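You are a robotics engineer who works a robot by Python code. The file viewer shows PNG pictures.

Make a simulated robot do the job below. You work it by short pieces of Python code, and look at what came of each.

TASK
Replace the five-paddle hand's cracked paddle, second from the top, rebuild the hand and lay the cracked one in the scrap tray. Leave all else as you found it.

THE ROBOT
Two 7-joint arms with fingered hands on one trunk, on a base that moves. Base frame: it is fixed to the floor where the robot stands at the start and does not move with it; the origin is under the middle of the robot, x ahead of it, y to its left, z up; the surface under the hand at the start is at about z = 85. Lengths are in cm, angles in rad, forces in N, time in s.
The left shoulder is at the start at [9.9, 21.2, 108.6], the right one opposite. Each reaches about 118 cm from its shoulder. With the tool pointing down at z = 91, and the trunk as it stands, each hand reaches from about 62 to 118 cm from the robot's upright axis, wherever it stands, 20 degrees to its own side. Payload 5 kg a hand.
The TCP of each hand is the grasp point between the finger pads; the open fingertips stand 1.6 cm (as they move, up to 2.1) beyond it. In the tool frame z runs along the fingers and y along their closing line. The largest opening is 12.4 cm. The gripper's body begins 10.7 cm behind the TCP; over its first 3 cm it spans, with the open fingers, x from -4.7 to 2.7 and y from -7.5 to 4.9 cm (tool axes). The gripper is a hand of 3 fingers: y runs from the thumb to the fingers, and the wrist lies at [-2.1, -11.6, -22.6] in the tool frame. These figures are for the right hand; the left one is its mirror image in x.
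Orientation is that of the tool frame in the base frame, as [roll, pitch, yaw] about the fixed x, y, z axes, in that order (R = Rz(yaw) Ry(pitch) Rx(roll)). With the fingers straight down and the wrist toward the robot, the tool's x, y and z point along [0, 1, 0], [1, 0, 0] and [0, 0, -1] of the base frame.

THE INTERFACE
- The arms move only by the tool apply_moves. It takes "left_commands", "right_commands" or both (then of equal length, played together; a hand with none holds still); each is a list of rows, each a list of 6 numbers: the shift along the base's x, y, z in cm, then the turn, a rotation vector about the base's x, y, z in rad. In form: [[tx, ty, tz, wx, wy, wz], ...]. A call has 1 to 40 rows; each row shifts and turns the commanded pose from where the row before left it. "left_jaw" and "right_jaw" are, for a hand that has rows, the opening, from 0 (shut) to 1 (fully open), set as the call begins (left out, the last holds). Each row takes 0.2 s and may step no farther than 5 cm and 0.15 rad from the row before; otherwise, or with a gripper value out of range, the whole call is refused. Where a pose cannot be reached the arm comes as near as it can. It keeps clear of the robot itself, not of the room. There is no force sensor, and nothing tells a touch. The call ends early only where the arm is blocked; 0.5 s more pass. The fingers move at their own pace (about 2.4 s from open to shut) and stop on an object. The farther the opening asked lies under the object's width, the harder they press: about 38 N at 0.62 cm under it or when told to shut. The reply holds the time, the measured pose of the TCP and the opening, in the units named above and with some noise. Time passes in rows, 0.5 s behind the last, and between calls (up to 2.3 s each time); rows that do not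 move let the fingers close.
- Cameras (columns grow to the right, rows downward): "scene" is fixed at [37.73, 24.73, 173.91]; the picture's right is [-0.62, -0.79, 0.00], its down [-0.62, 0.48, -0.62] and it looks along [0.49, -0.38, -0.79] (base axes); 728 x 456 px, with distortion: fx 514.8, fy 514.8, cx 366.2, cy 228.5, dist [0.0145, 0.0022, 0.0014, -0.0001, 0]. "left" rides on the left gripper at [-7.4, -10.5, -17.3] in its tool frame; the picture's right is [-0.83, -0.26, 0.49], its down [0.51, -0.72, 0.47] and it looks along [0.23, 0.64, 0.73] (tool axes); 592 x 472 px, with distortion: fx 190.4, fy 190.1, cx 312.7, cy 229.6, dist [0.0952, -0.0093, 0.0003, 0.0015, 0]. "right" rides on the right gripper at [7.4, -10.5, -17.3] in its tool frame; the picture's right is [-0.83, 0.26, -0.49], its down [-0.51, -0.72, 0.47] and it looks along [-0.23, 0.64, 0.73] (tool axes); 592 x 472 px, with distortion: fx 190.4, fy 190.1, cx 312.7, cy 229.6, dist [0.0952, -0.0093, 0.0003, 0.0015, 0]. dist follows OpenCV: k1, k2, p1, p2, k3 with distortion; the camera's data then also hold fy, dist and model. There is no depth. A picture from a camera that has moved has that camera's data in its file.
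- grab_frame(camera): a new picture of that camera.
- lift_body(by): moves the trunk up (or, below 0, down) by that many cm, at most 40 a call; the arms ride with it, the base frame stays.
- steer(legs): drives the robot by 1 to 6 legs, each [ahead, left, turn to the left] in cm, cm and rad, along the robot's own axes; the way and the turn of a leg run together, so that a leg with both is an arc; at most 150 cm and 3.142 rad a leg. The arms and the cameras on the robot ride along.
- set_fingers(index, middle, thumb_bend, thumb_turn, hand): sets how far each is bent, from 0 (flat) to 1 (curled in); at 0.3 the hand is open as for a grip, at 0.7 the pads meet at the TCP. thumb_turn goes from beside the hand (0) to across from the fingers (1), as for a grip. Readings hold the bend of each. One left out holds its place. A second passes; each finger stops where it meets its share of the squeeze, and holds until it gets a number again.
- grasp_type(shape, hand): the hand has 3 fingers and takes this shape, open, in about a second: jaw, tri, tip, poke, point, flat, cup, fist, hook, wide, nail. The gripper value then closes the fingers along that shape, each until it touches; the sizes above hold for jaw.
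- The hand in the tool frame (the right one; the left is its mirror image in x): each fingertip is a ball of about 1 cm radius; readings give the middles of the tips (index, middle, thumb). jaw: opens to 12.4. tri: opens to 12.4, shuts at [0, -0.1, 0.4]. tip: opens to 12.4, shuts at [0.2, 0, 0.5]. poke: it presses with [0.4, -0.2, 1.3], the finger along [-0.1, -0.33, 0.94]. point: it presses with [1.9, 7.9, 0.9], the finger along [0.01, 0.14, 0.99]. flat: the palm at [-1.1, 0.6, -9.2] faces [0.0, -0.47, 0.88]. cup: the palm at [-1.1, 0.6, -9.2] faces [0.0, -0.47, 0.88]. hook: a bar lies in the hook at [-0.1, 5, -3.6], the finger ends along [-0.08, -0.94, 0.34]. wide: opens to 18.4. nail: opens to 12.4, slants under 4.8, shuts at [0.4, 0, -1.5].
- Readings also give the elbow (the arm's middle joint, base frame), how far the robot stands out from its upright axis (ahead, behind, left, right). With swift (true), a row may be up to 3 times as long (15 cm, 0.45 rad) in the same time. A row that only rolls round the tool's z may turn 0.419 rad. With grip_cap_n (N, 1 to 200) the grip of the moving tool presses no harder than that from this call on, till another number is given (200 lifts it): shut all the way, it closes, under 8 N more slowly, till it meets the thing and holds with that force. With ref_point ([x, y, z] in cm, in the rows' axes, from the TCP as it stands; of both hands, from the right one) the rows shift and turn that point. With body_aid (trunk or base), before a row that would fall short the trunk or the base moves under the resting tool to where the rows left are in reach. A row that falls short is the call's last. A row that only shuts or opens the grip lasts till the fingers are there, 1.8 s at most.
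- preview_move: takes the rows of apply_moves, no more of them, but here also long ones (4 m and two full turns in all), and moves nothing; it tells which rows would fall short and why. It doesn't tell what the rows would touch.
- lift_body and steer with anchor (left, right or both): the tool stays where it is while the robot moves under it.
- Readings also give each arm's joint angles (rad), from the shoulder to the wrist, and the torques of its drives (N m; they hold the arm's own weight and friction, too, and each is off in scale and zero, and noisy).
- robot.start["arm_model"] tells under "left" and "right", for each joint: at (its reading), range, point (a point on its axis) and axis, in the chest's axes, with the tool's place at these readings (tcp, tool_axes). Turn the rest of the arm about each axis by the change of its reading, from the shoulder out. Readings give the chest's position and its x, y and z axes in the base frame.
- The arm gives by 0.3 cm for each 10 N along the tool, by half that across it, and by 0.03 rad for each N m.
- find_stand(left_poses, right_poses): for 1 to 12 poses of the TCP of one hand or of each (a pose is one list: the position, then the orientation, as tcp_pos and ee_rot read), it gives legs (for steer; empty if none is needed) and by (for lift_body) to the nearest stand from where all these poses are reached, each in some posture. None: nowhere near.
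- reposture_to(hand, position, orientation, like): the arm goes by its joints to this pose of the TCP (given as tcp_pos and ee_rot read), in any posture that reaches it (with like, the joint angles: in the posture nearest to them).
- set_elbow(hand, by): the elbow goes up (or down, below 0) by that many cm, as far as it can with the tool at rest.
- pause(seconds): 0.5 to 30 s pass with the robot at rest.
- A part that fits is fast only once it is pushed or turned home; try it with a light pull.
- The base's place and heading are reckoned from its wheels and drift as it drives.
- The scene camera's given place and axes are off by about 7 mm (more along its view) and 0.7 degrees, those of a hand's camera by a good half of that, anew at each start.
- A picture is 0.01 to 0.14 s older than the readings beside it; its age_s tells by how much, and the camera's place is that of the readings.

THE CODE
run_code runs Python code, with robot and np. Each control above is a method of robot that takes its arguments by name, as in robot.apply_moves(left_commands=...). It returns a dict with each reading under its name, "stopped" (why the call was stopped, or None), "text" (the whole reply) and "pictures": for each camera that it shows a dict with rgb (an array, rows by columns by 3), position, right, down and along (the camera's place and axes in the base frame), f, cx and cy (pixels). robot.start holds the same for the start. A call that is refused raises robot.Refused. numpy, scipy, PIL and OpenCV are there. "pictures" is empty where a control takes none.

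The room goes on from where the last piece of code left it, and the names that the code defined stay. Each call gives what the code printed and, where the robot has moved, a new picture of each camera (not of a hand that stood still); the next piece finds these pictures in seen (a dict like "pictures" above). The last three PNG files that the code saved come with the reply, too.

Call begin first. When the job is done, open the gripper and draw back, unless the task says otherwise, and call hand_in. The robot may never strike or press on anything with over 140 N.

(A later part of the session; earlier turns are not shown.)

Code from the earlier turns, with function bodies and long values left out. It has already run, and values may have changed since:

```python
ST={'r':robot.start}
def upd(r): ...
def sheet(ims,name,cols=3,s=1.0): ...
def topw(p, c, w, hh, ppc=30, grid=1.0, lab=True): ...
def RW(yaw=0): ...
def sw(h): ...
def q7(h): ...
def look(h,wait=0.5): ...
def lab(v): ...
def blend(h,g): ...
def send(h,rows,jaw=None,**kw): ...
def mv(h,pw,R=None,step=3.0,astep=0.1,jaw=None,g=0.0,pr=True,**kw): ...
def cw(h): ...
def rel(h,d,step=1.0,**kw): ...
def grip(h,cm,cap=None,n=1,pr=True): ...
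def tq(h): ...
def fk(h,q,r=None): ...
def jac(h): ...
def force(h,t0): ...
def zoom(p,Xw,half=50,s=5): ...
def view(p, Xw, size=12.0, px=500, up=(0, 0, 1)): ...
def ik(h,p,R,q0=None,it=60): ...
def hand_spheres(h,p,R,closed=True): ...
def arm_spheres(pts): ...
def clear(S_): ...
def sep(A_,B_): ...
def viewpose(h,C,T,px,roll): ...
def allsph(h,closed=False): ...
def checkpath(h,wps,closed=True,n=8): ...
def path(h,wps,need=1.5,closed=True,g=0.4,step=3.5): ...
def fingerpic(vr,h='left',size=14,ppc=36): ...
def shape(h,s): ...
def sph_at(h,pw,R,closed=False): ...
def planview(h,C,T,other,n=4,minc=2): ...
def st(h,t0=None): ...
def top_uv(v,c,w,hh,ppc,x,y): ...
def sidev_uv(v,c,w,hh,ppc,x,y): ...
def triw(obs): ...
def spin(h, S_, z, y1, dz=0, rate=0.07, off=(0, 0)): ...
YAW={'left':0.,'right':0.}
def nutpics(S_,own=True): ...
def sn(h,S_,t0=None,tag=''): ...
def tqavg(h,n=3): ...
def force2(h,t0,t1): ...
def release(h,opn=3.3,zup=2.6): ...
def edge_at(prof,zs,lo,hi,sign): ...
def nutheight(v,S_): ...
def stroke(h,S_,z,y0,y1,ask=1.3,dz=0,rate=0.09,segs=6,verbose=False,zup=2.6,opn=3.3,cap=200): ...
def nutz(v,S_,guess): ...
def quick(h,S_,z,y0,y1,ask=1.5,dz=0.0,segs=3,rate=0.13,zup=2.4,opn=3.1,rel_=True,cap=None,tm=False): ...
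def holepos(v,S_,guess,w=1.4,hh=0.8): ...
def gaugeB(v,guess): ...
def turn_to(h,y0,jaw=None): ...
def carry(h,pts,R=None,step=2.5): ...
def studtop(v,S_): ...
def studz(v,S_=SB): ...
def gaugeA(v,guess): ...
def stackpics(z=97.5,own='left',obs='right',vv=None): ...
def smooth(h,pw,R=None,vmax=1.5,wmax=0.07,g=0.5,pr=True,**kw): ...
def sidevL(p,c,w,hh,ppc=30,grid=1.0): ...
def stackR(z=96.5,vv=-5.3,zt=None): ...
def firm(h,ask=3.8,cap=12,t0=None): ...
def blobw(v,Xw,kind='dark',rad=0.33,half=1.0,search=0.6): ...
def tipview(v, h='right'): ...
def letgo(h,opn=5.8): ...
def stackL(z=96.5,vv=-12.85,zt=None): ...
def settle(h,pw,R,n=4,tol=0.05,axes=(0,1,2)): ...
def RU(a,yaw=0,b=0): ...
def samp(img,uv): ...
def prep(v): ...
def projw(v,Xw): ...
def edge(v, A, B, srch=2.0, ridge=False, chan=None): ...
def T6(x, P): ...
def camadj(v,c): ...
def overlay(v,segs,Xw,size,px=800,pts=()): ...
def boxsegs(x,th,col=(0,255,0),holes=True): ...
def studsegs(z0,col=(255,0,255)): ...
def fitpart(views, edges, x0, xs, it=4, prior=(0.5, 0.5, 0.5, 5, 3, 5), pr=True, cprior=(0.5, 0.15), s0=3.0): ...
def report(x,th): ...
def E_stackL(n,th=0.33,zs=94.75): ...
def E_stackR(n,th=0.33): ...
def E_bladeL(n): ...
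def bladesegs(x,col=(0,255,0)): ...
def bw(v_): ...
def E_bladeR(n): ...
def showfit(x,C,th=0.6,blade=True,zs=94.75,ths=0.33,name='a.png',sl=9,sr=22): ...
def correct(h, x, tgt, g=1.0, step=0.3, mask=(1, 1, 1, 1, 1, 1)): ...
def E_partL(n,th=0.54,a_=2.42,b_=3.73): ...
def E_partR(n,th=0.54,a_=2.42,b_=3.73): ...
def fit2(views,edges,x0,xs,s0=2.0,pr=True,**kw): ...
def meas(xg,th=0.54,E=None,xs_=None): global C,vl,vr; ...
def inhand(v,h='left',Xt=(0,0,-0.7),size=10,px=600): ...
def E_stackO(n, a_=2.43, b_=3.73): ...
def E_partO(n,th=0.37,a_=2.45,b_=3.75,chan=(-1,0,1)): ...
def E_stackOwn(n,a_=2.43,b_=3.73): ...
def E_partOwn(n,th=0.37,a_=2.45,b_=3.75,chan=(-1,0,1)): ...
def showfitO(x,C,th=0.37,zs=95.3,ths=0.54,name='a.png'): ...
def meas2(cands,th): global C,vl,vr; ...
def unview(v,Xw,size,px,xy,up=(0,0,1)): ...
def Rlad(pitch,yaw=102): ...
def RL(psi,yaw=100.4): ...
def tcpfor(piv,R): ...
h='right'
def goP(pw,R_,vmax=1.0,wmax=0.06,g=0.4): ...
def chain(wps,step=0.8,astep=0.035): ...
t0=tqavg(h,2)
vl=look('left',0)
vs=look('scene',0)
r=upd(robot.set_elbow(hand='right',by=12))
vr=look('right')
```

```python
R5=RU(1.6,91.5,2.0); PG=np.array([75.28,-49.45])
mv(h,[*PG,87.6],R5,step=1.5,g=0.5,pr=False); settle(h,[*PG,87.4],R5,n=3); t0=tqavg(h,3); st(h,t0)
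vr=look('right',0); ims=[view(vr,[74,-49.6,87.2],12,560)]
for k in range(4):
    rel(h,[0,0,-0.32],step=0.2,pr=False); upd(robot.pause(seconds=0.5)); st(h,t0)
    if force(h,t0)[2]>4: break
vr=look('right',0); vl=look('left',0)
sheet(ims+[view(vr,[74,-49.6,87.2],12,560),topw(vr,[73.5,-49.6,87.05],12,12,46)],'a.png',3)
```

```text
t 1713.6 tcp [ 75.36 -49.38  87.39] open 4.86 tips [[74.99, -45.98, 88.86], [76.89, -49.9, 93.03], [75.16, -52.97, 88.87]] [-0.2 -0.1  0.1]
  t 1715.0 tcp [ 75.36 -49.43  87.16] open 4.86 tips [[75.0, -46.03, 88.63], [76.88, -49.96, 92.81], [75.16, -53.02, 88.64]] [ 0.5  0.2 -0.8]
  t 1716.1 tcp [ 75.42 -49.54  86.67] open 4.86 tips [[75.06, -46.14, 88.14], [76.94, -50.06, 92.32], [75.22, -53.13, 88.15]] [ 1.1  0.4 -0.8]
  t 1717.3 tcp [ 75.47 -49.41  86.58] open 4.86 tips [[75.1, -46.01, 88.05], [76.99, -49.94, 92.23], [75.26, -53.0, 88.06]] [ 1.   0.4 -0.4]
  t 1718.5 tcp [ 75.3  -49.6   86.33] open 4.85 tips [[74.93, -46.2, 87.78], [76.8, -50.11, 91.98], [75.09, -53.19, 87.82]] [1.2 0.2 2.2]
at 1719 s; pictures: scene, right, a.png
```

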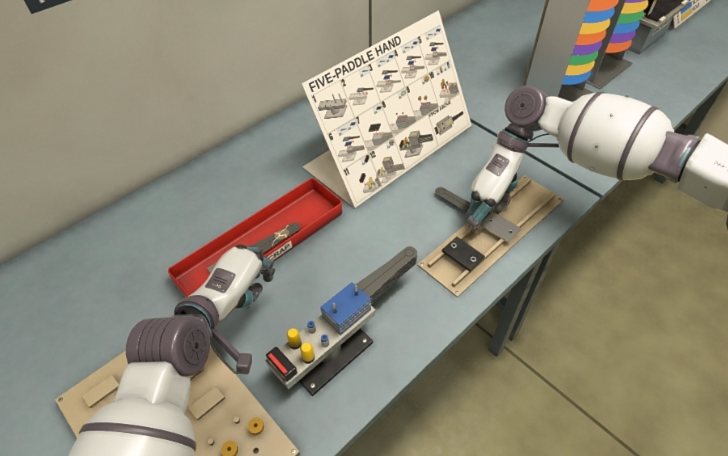

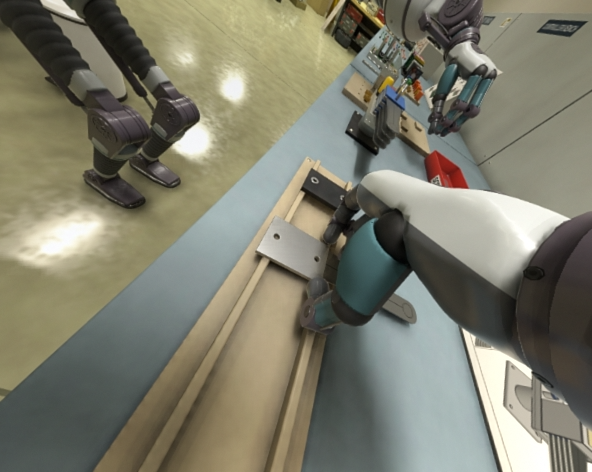

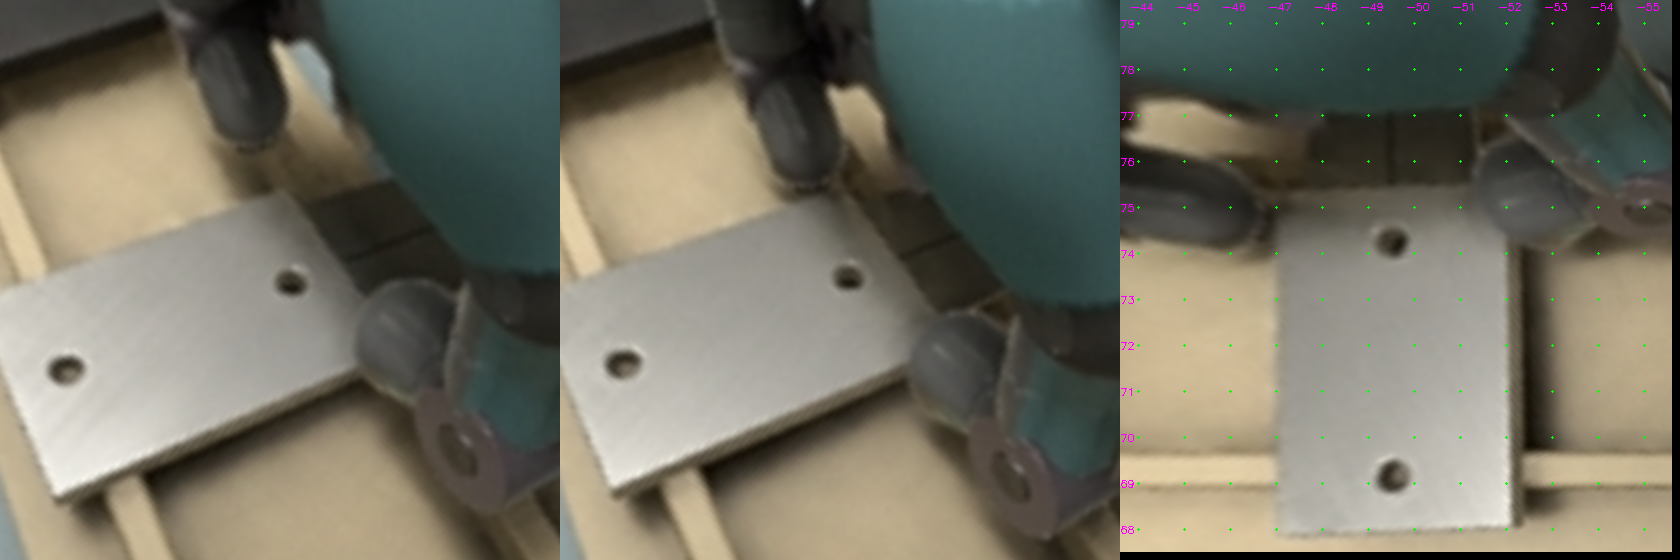

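```python
c=cw(h); mv(h,[c[0]-0.25,c[1]+0.05,c[2]+0.1],R5,step=0.2,pr=False); upd(robot.pause(seconds=0.5)); st(h,t0)
settle(h,[75.05,-49.45,86.15],R5,n=3,axes=(2,)); st(h,t0); print(cw(h))
grip(h,3.0,cap=5,pr=False); upd(robot.pause(seconds=0.7)); st(h,t0)
send(h,[[0]*6]*2,grip_cap_n=10); st(h,t0)
vr=look('right'); ims=[inhand(vr,'right',(0,0,-0.7),26,600)]
rel(h,[0,0,0.7],step=0.18,pr=False); upd(robot.pause(seconds=1.0)); st(h,t0)
vr=look('right',0); vl=look('left',0); ims+=[inhand(vr,'right',(0,0,-0.7),26,600),sidevL(vl,[78,-49.6,88],24,10,25,grid=1)]
sheet(ims,'a.png',3)
```

```text
t 1719.7 tcp [ 75.18 -49.48  86.21] open 4.82 tips [[74.82, -46.08, 87.67], [76.7, -50.0, 91.86], [75.08, -53.05, 87.71]] [-0.1 -0.2  0.4]
  t 1722.6 tcp [ 75.23 -49.51  86.03] open 4.83 tips [[74.86, -46.1, 87.49], [76.75, -50.03, 91.68], [75.13, -53.07, 87.53]] [1.4 0.2 0.1]
[ 75.047 -49.433  86.097]
  t 1724.4 tcp [ 75.23 -49.53  86.07] open 4.24 tips [[74.76, -46.57, 87.64], [76.78, -50.06, 92.81], [75.13, -52.87, 87.6]] [ 1. -1.  2.]
  t 1725.0 tcp [ 75.23 -49.53  86.07] open 4.24 tips [[74.76, -46.57, 87.64], [76.83, -50.03, 92.56], [75.13, -52.87, 87.6]] [ 1.6 -1.1  1.7]
  t 1727.8 tcp [ 75.23 -49.47  86.7 ] open 4.12 tips [[74.94, -46.36, 88.24], [76.82, -49.96, 93.68], [74.97, -52.63, 88.21]] [ 0.6 -0.2 -1.7]
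at 1728 s; pictures: scene, right, a.png
```

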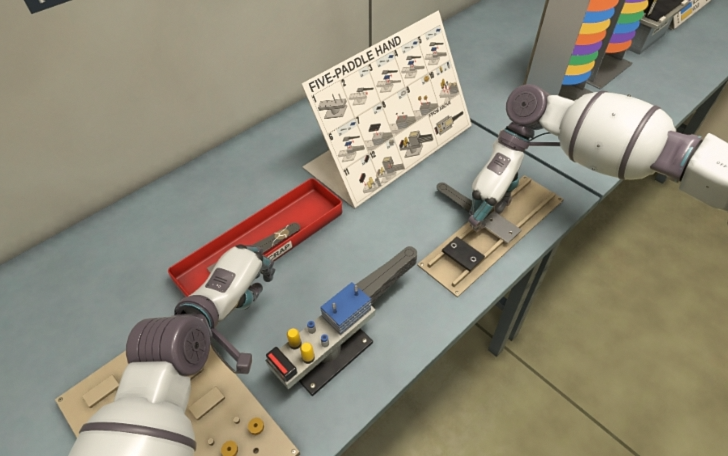

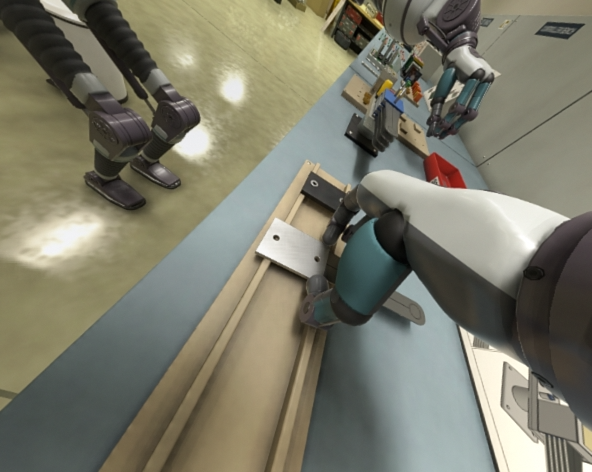

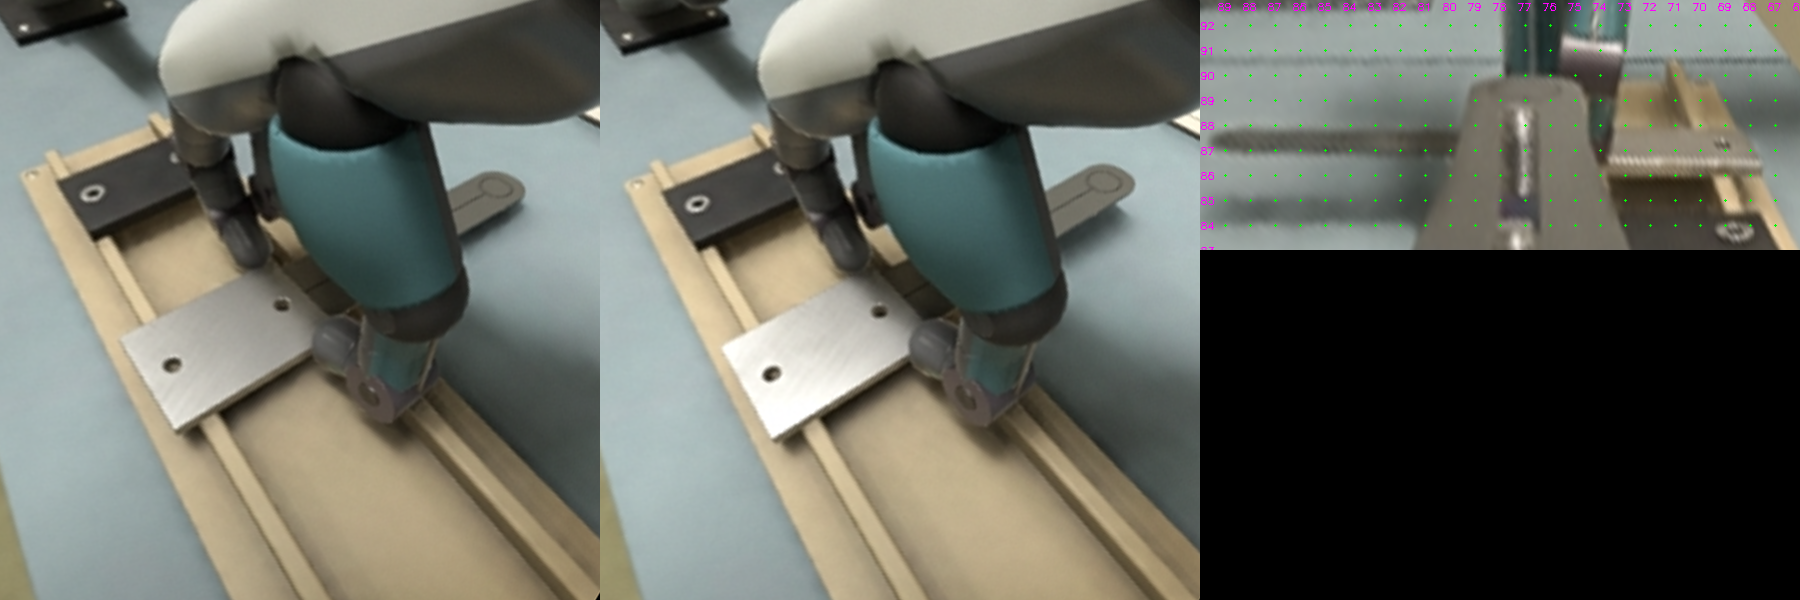

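```python
rel(h,[0,0,1.0],step=0.25,pr=False); upd(robot.pause(seconds=1.0)); st(h,t0)
vr=look('right',0); vl=look('left',0); ims=[inhand(vr,'right',(0,0,-0.7),26,600),inhand(vr,'right',(0,0,-0.7),10,600),sidevL(vl,[78,-49.6,88.5],24,10,25,grid=1)]
sheet(ims,'a.png',3)
```

```text
t 1730.0 tcp [ 75.2  -49.51  87.71] open 4.12 tips [[74.91, -46.41, 89.25], [76.8, -50.01, 94.69], [74.95, -52.67, 89.22]] [ 0.2 -0.6 -1.3]
at 1730 s; pictures: scene, right, a.png
```

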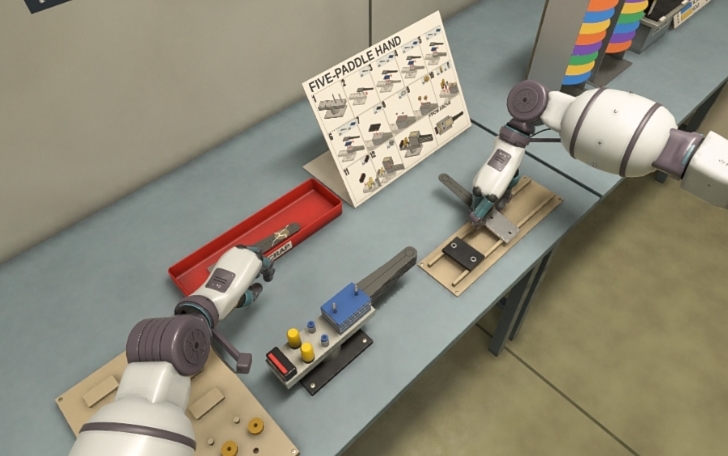

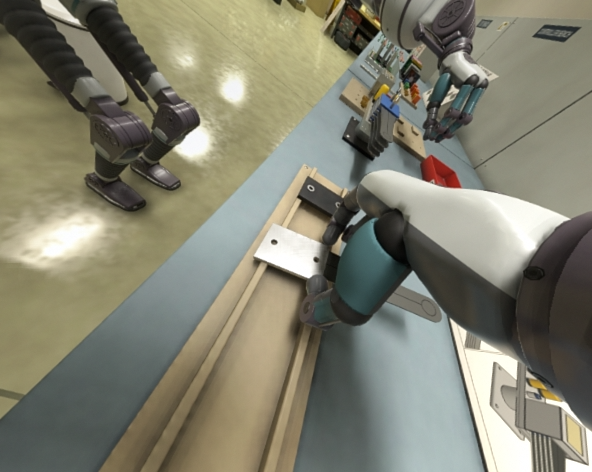

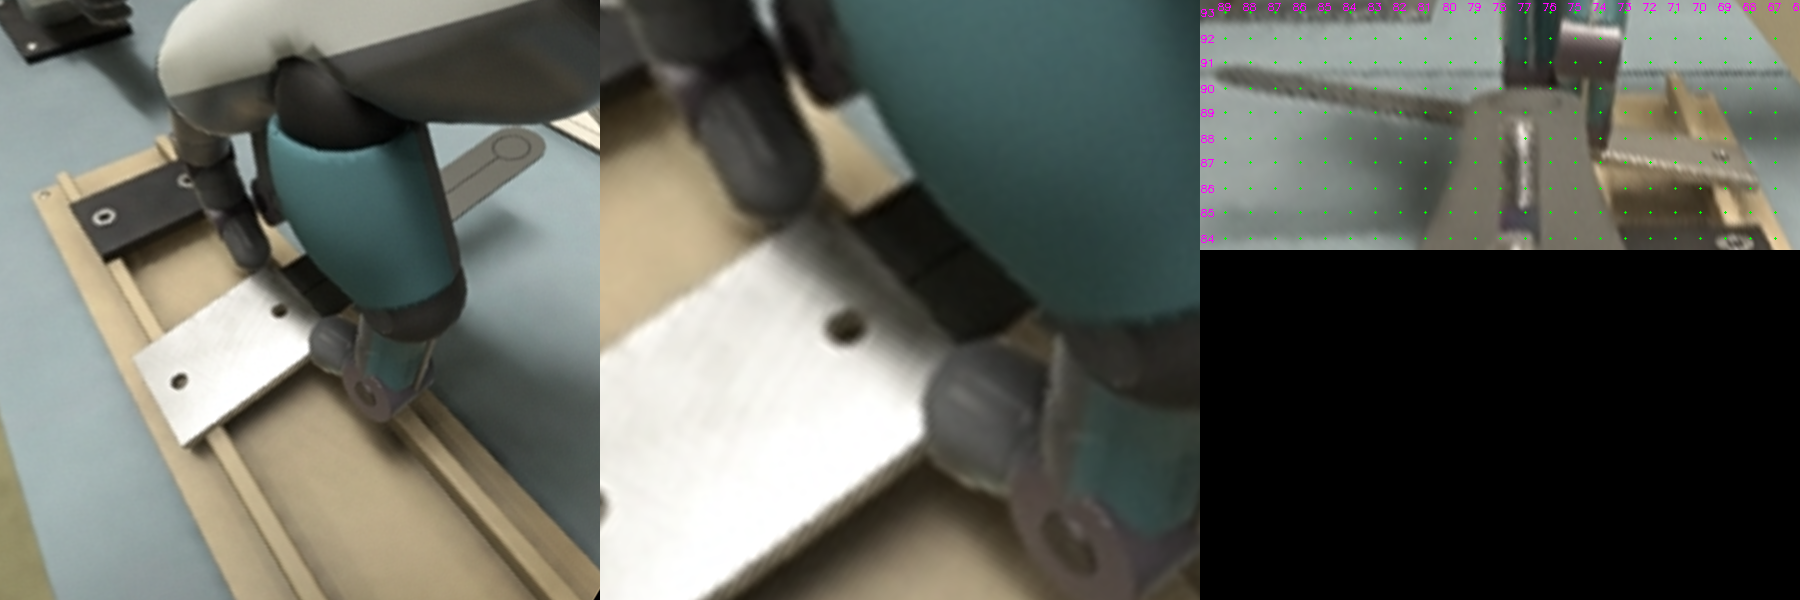

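```python
print(ST['r']['right_bend'],ST['r']['right_fingertips'],ST['r']['right_shape'])
ims=[]
for b in (0.92,0.86):
    r=upd(robot.set_fingers(middle=b,hand='right')); print(b,r['stopped'],r['right_bend'],r['right_fingertips'],r['right_opening'],r['right_shape'])
    vr=look('right',0.5); vl=look('left',0); ims+=[inhand(vr,'right',(0,0,-0.7),16,450),sidevL(vl,[78,-49.6,89.5],24,12,25,grid=1)]
    if r['right_fingertips'][1][2]>-3: break
sheet(ims,'a.png',2)
```

```text
[0.66, 1.0, 0.48, 1.0] [[0.26, 3.15, -1.45], [-1.32, -0.35, -7.05], [0.4, -3.11, -1.58]] nail
0.92 None [0.66, 0.98, 0.48, 1.0] [[0.26, 3.15, -1.45], [-1.42, -0.53, -6.68], [0.4, -3.11, -1.58]] 4.83 fingers
0.86 None [0.66, 0.95, 0.48, 1.0] [[0.26, 3.15, -1.45], [-1.39, -0.61, -5.95], [0.4, -3.11, -1.58]] 4.83 fingers
at 1733 s; pictures: scene, right, a.png
```

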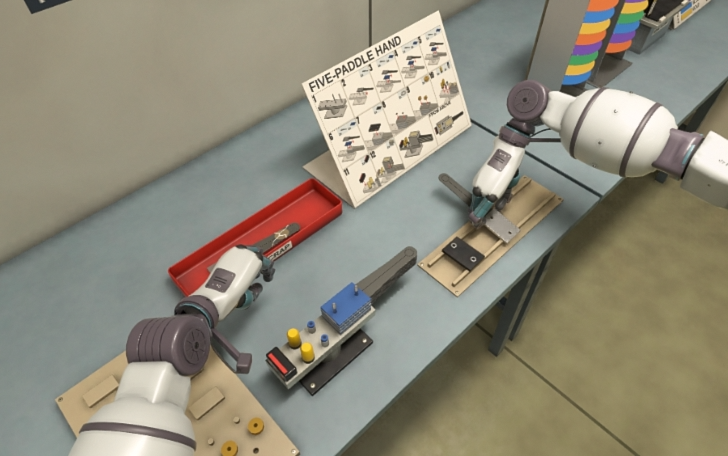

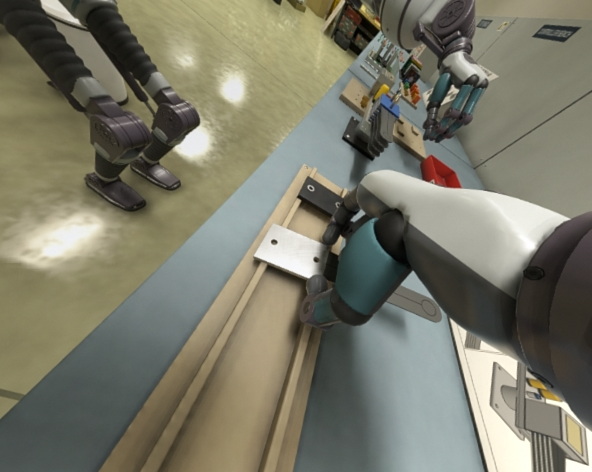

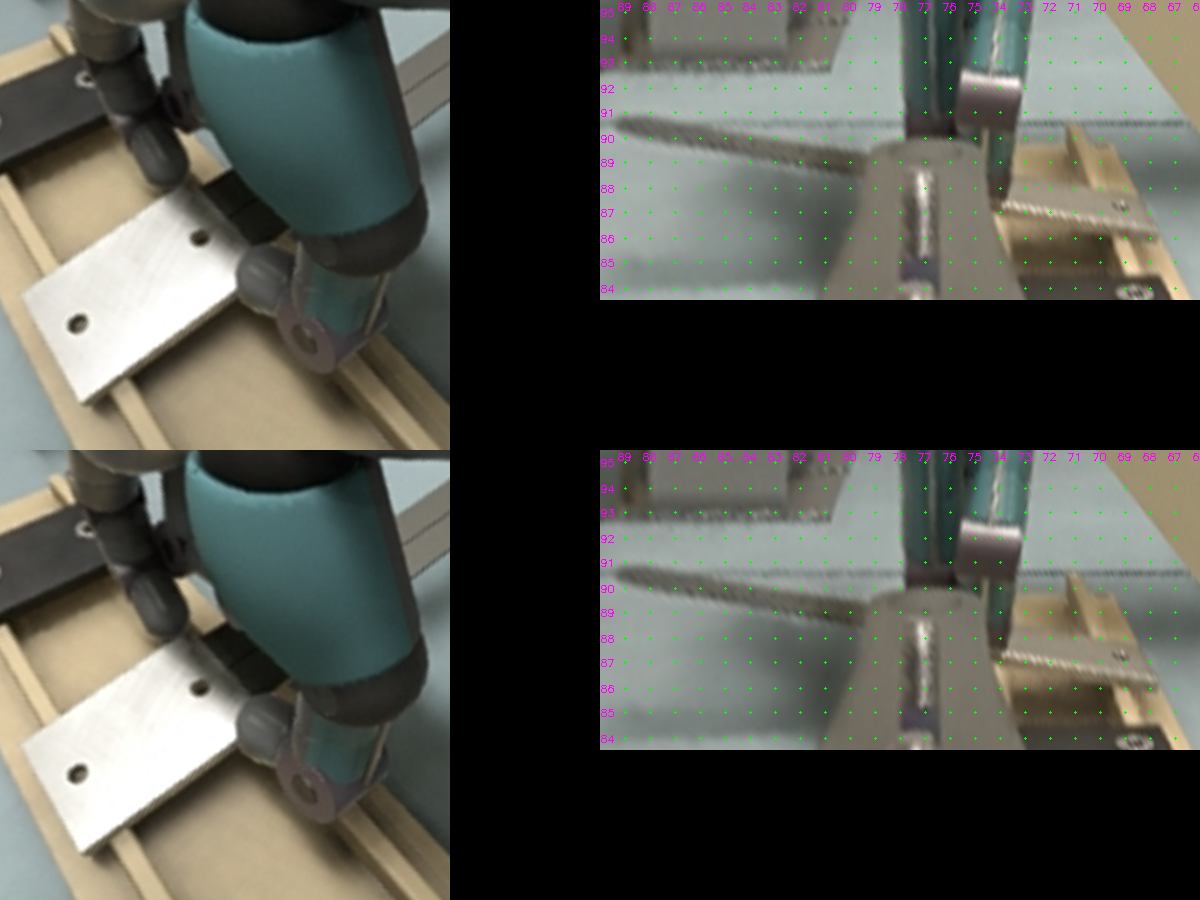

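```python
r=upd(robot.pause(seconds=1.0)); print(r['right_bend'],r['right_fingertips'])
ims=[]
for b in (0.86,0.82,0.78):
    r=upd(robot.set_fingers(middle=b,hand='right')); r=upd(robot.pause(seconds=0.5)); print(b,r['stopped'],r['right_bend'],r['right_fingertips'],r['right_opening'])
    vr=look('right',0); vl=look('left',0); ims+=[inhand(vr,'right',(0,0,-0.7),16,400),sidevL(vl,[78,-49.6,89.5],24,12,25,grid=1)]
    if r['right_fingertips'][1][2]>-3.6: break
sheet(ims,'a.png',2)
```

```text
[0.66, 0.94, 0.48, 1.0] [[0.26, 3.15, -1.45], [-1.4, -0.7, -5.88], [0.4, -3.11, -1.58]]
0.86 None [0.66, 0.93, 0.48, 1.0] [[0.26, 3.15, -1.45], [-1.36, -0.85, -5.76], [0.4, -3.11, -1.58]] 4.83
0.82 None [0.66, 0.91, 0.48, 1.0] [[0.26, 3.15, -1.45], [-1.41, -0.89, -5.09], [0.4, -3.11, -1.58]] 4.83
0.78 None [0.66, 0.88, 0.48, 1.0] [[0.26, 3.15, -1.45], [-1.4, -0.88, -4.35], [0.4, -3.11, -1.58]] 4.83
at 1738 s; pictures: scene, a.png
```

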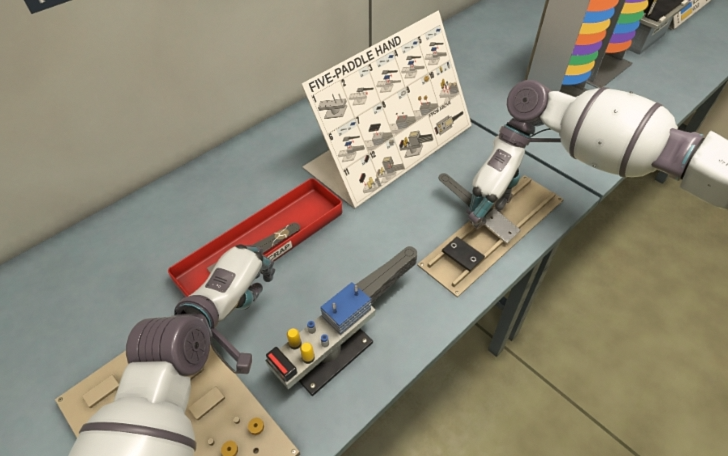

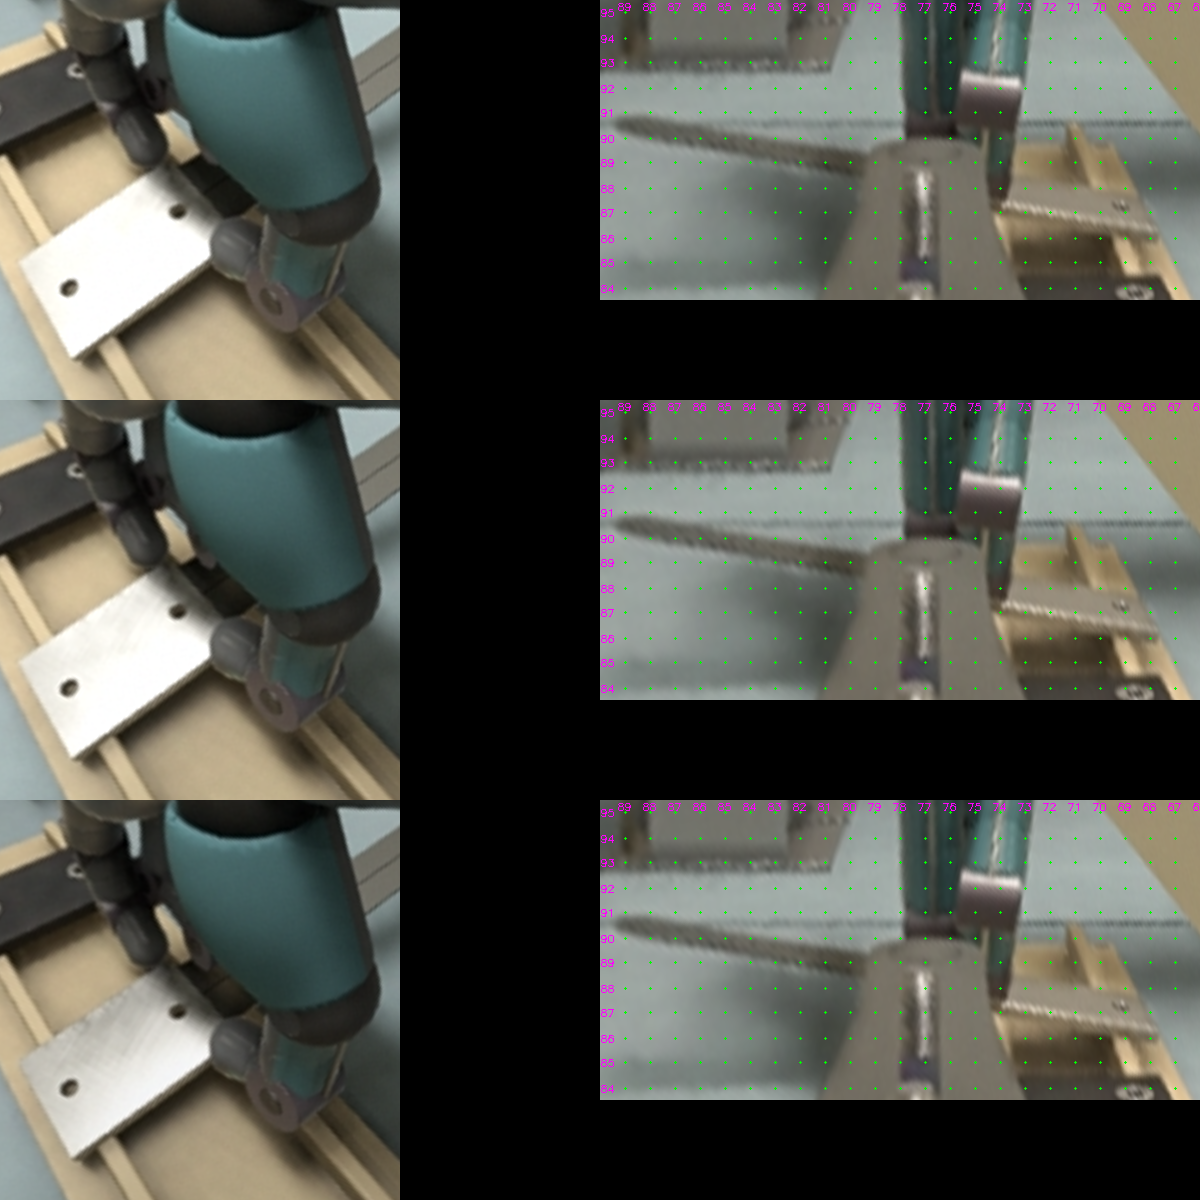

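```python
ims=[]
for b in (0.75,0.725,0.70):
    r=upd(robot.set_fingers(middle=b,hand='right')); r=upd(robot.pause(seconds=0.5)); print(b,r['stopped'],r['right_bend'],r['right_fingertips'],r['right_opening'])
    vr=look('right',0); vl=look('left',0); ims+=[inhand(vr,'right',(0,0,-0.7),16,400),sidevL(vl,[78,-49.6,89.5],24,12,25,grid=1)]
    if r['right_fingertips'][1][2]>-2.9: break
sheet(ims,'a.png',2)
```

```text
0.75 None [0.66, 0.86, 0.48, 1.0] [[0.26, 3.15, -1.45], [-1.43, -0.79, -3.81], [0.4, -3.11, -1.58]] 4.83
0.725 None [0.66, 0.83, 0.48, 1.0] [[0.26, 3.15, -1.45], [-1.45, -0.6, -3.14], [0.4, -3.11, -1.58]] 4.83
0.7 None [0.66, 0.8, 0.48, 1.0] [[0.37, 3.08, -1.38], [-1.53, -0.54, -2.42], [0.4, -3.11, -1.58]] 4.82
at 1742 s; pictures: scene, a.png
```

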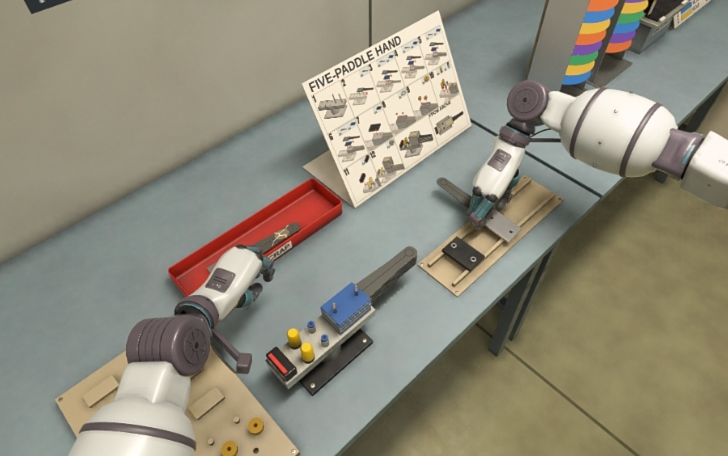

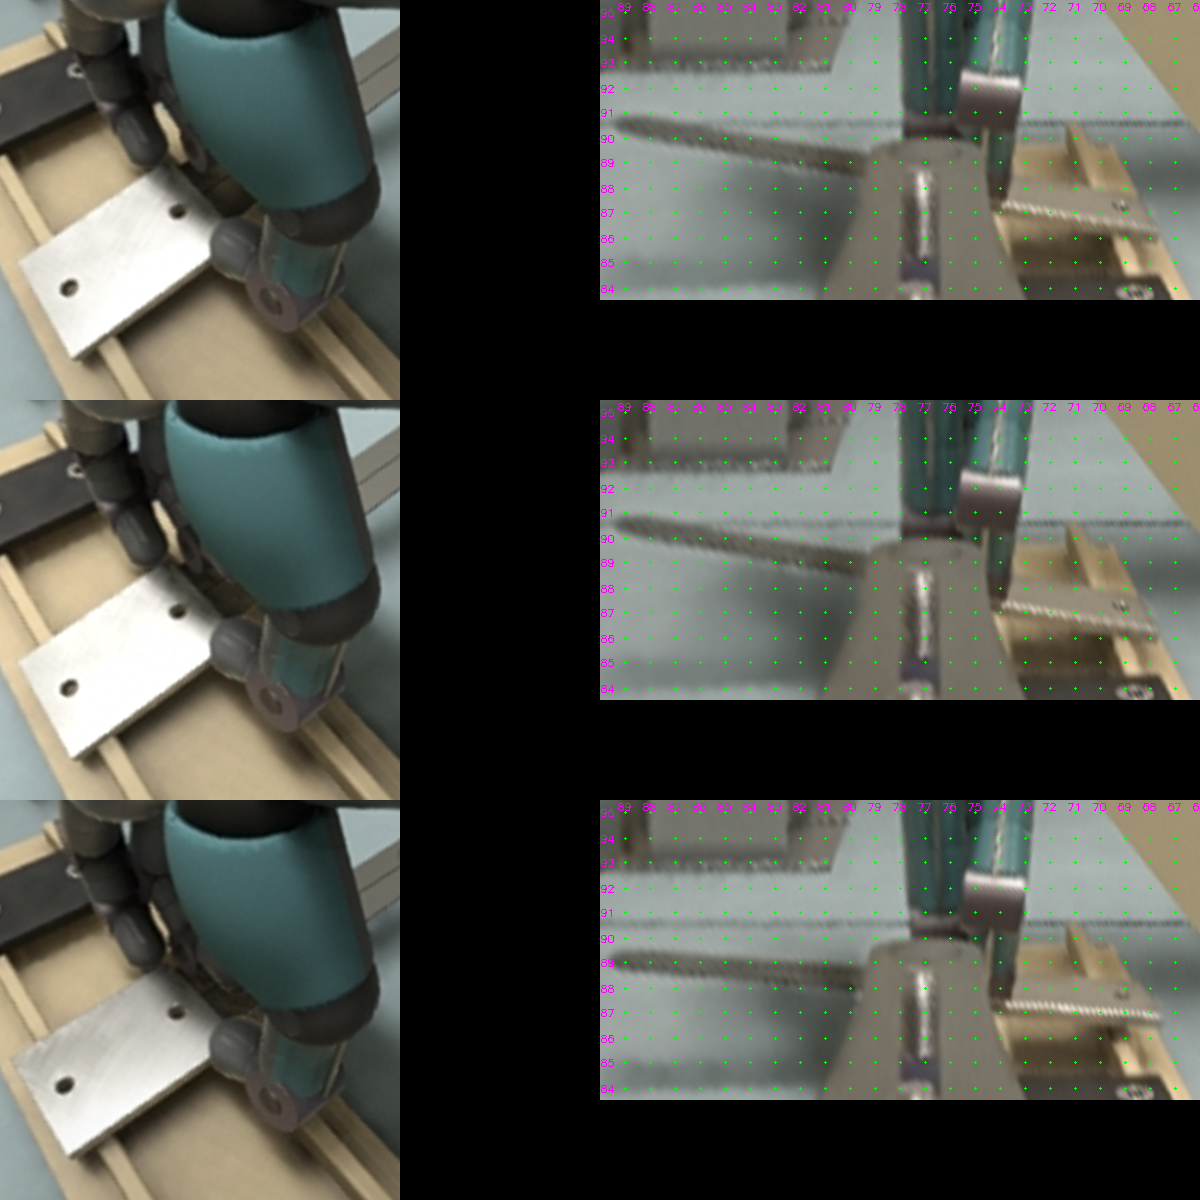

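```python
ims=[inhand(vr,'right',(0,0,-0.7),26,600),inhand(vr,'right',(0,0,-0.7),10,600)]
R6=RU(1.6,91.5,5.0); c=cw(h)
smooth(h,c+[0,-1,1.0],R6,vmax=0.8,pr=False); st(h)
smooth(h,c+[0,-6,1.2],R6,vmax=2.0,pr=False); smooth(h,c+[0,-1,1.0],R6,vmax=2.0,pr=False); smooth(h,c+[0,-3,2.5],R6,vmax=2.0,pr=False); smooth(h,c+[0,-2,0.8],R6,vmax=2.0,pr=False)
upd(robot.pause(seconds=3)); st(h); print(ST['r']['right_fingertips'])
vr=look('right',0); vl=look('left',0); ims+=[inhand(vr,'right',(0,0,-0.7),26,600),inhand(vr,'right',(0,0,-0.7),10,600),sidevL(vl,[78,-51.6,89.5],24,12,25,grid=1)]
sheet([ims[0],ims[2],ims[4],ims[1],ims[3]],'a.png',3)
```

```text
t 1743.7 tcp [ 75.06 -50.53  88.7 ] open 4.82 tips [[74.75, -47.49, 90.2], [76.71, -51.18, 90.82], [74.89, -53.68, 90.22]] 
  t 1754.0 tcp [ 75.15 -51.49  88.61] open 4.82 tips [[74.82, -48.46, 90.12], [76.78, -52.15, 90.74], [74.96, -54.65, 90.12]] 
[[0.37, 3.08, -1.38], [-1.43, -0.63, -2.28], [0.4, -3.11, -1.58]]
at 1754 s; pictures: scene, right, a.png
```

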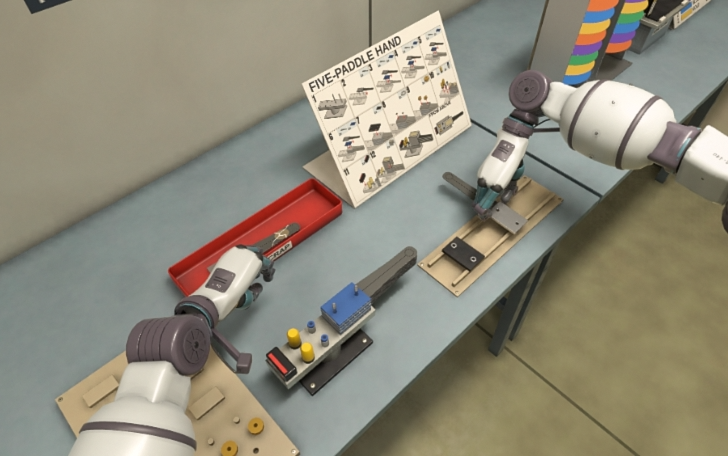

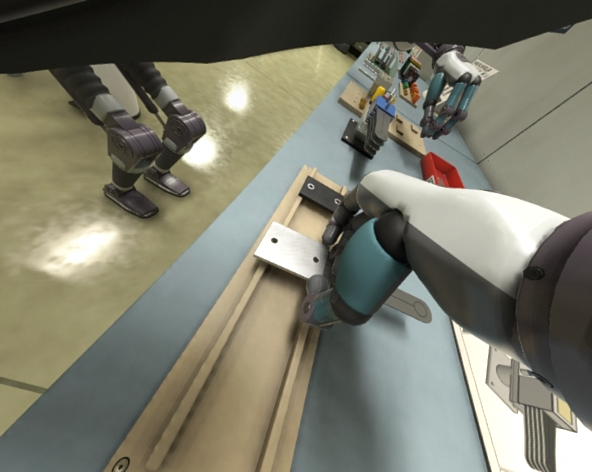

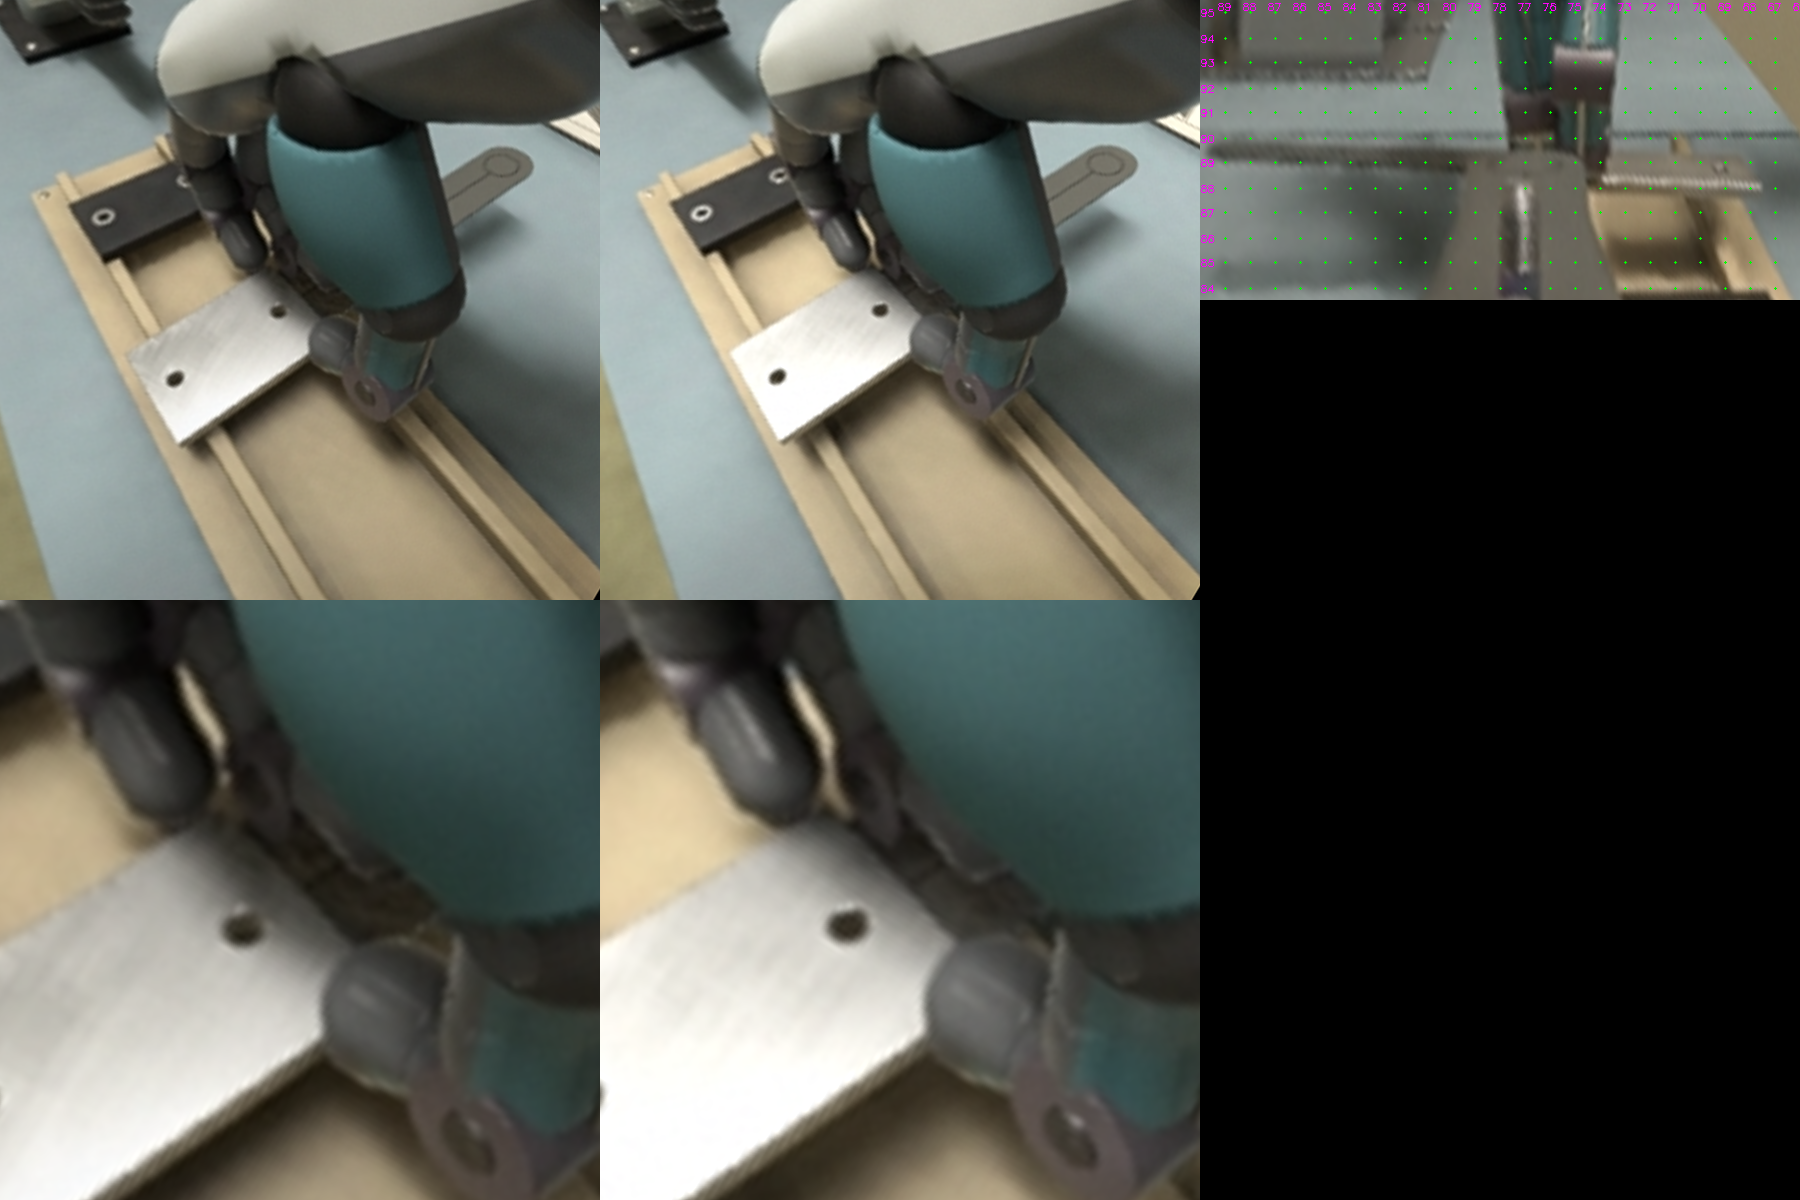

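```python
R7=RU(7.3,0,-1.6)
def gripok(): 
    T=np.array(ST['r']['right_fingertips']); return T[0,1]-T[2,1]>5.95 and not ST['r']['stopped']
smooth(h,[75.2,-51,90],R7,vmax=1.5,wmax=0.08,pr=False); YAW[h]=0; st(h)
vr=look('right'); ims=[inhand(vr,'right',(0,0,-0.7),26,600)]
if gripok():
    smooth(h,[76.5,-44,100.5],R7,vmax=1.5,pr=False); st(h)
if gripok():
    smooth(h,[76.85,-12.45,101],R7,vmax=2.0,pr=False); st(h)
if gripok():
    smooth(h,[76.85,-12.45,99.3],R7,vmax=0.7,pr=False); st(h)
vr=look('right'); vl=look('left',0); ims.append(inhand(vr,'right',(0,0,-0.7),26,600))
xs=np.array([0,0,95.67,0,0,0.]); x0=np.array([0,0,100.0,0,0,0.])
sg=boxsegs(x0,0.54)+bladesegs(x0)+boxsegs(xs,0.37,(255,255,0))+studsegs(95.67)
sheet([overlay(vl,sg,[76.7,-6,98.2],9,900),overlay(vr,sg,[76.7,-11.5,98.5],20,900)],'a.png',2); sheet(ims,'b.png',2,0.7)
```

```text
t 1760.9 tcp [ 75.23 -51.11  89.98] open 3.27 tips [[77.6, -50.89, 91.75], [76.12, -52.56, 89.25], [72.8, -50.95, 91.76]]
at 1762 s; pictures: scene, right, a.png, b.png
```

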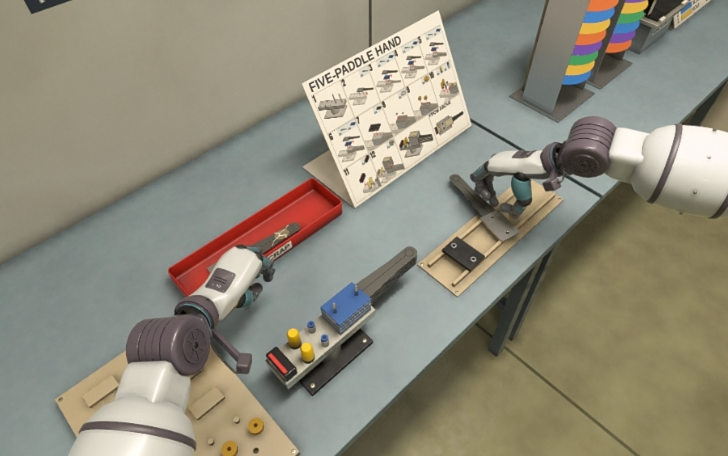

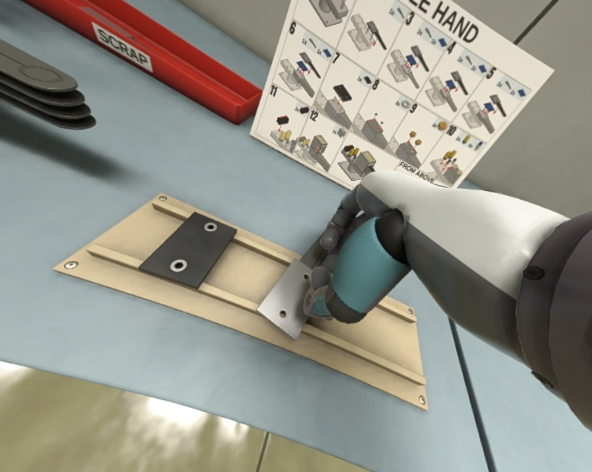

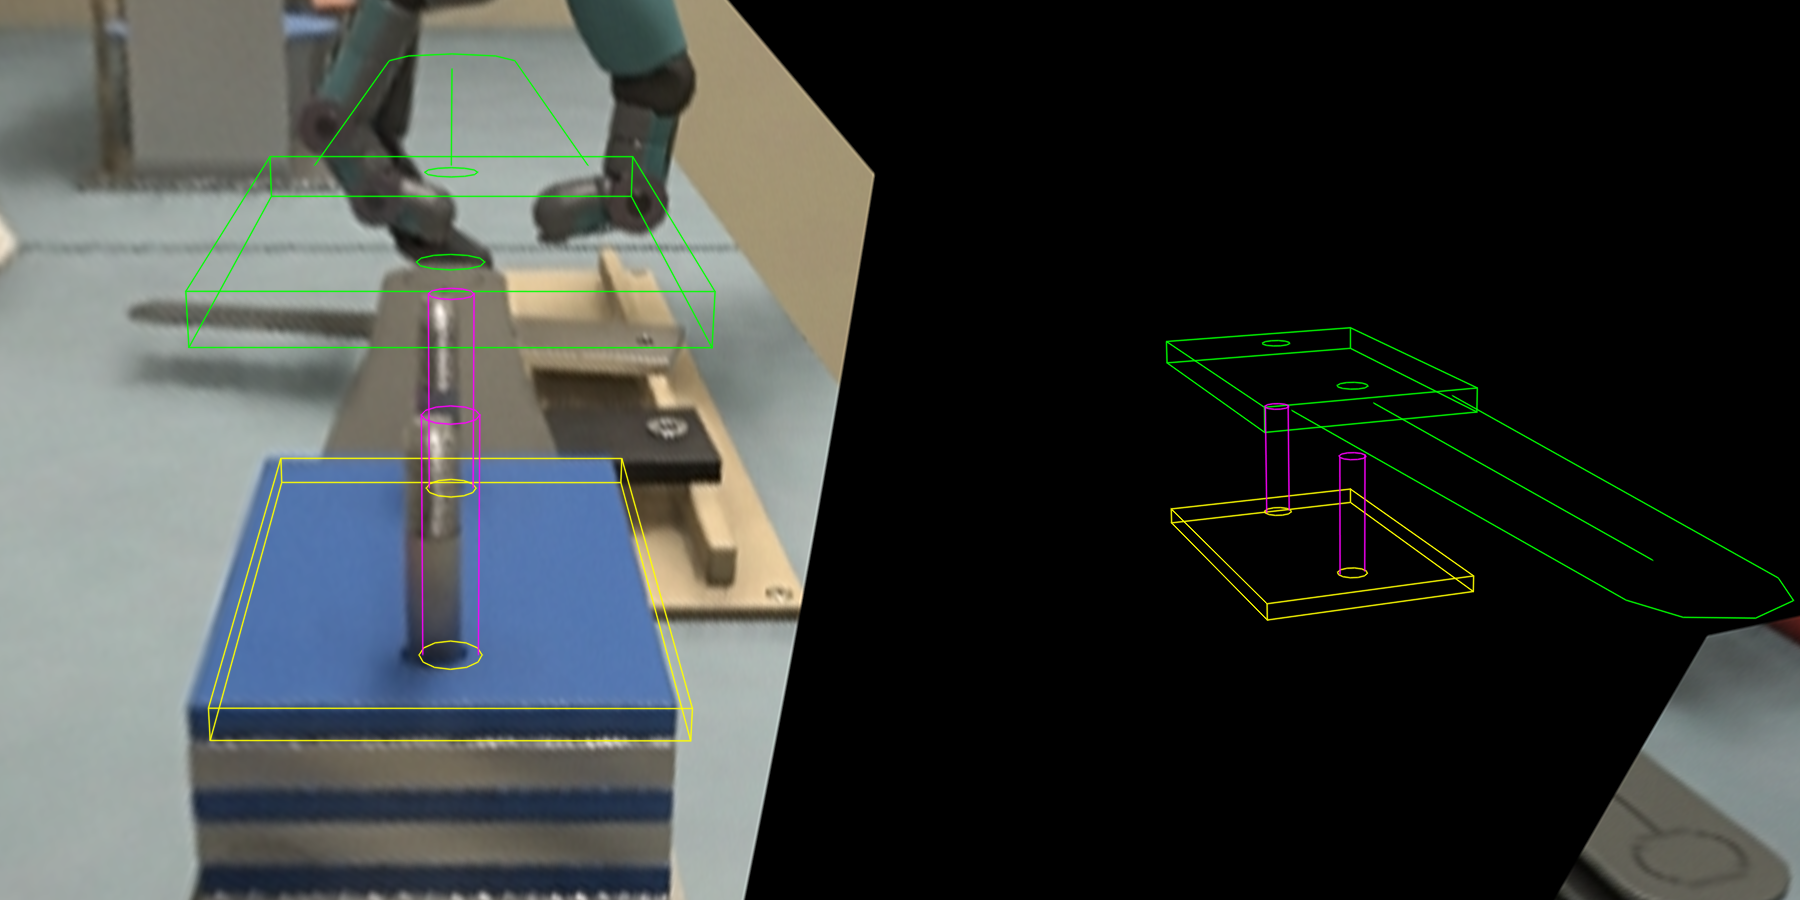

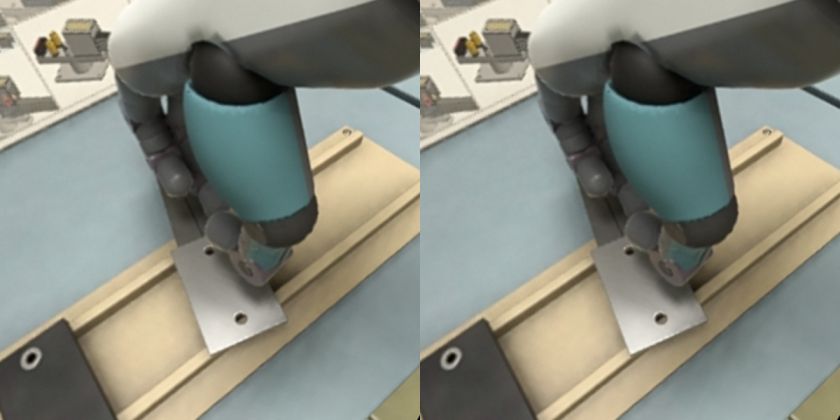

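```python
smooth(h,[75,-50,99],RW(0),vmax=2,pr=False); shape(h,'tri'); grip(h,5.8,cap=200,pr=False)
mv(h,[78,-55,101],RW(0),step=2,g=0.4)
vr=look('right'); vs=look('scene',0); vl=look('left',0)
sheet([topw(vr,[78,-49,87.1],22,26,26),topw(vs,[78,-49,87.1],22,26,26),sidevL(vl,[78,-51.6,87.5],26,12,25,grid=1)],'a.png',3,0.95)
```

```text
right t 1769.3 W [ 77.82 -54.95 101.05] rv [-0.06  0.21 -0.13] open 5.81 stop None
at 1770 s; pictures: scene, right, a.png
```

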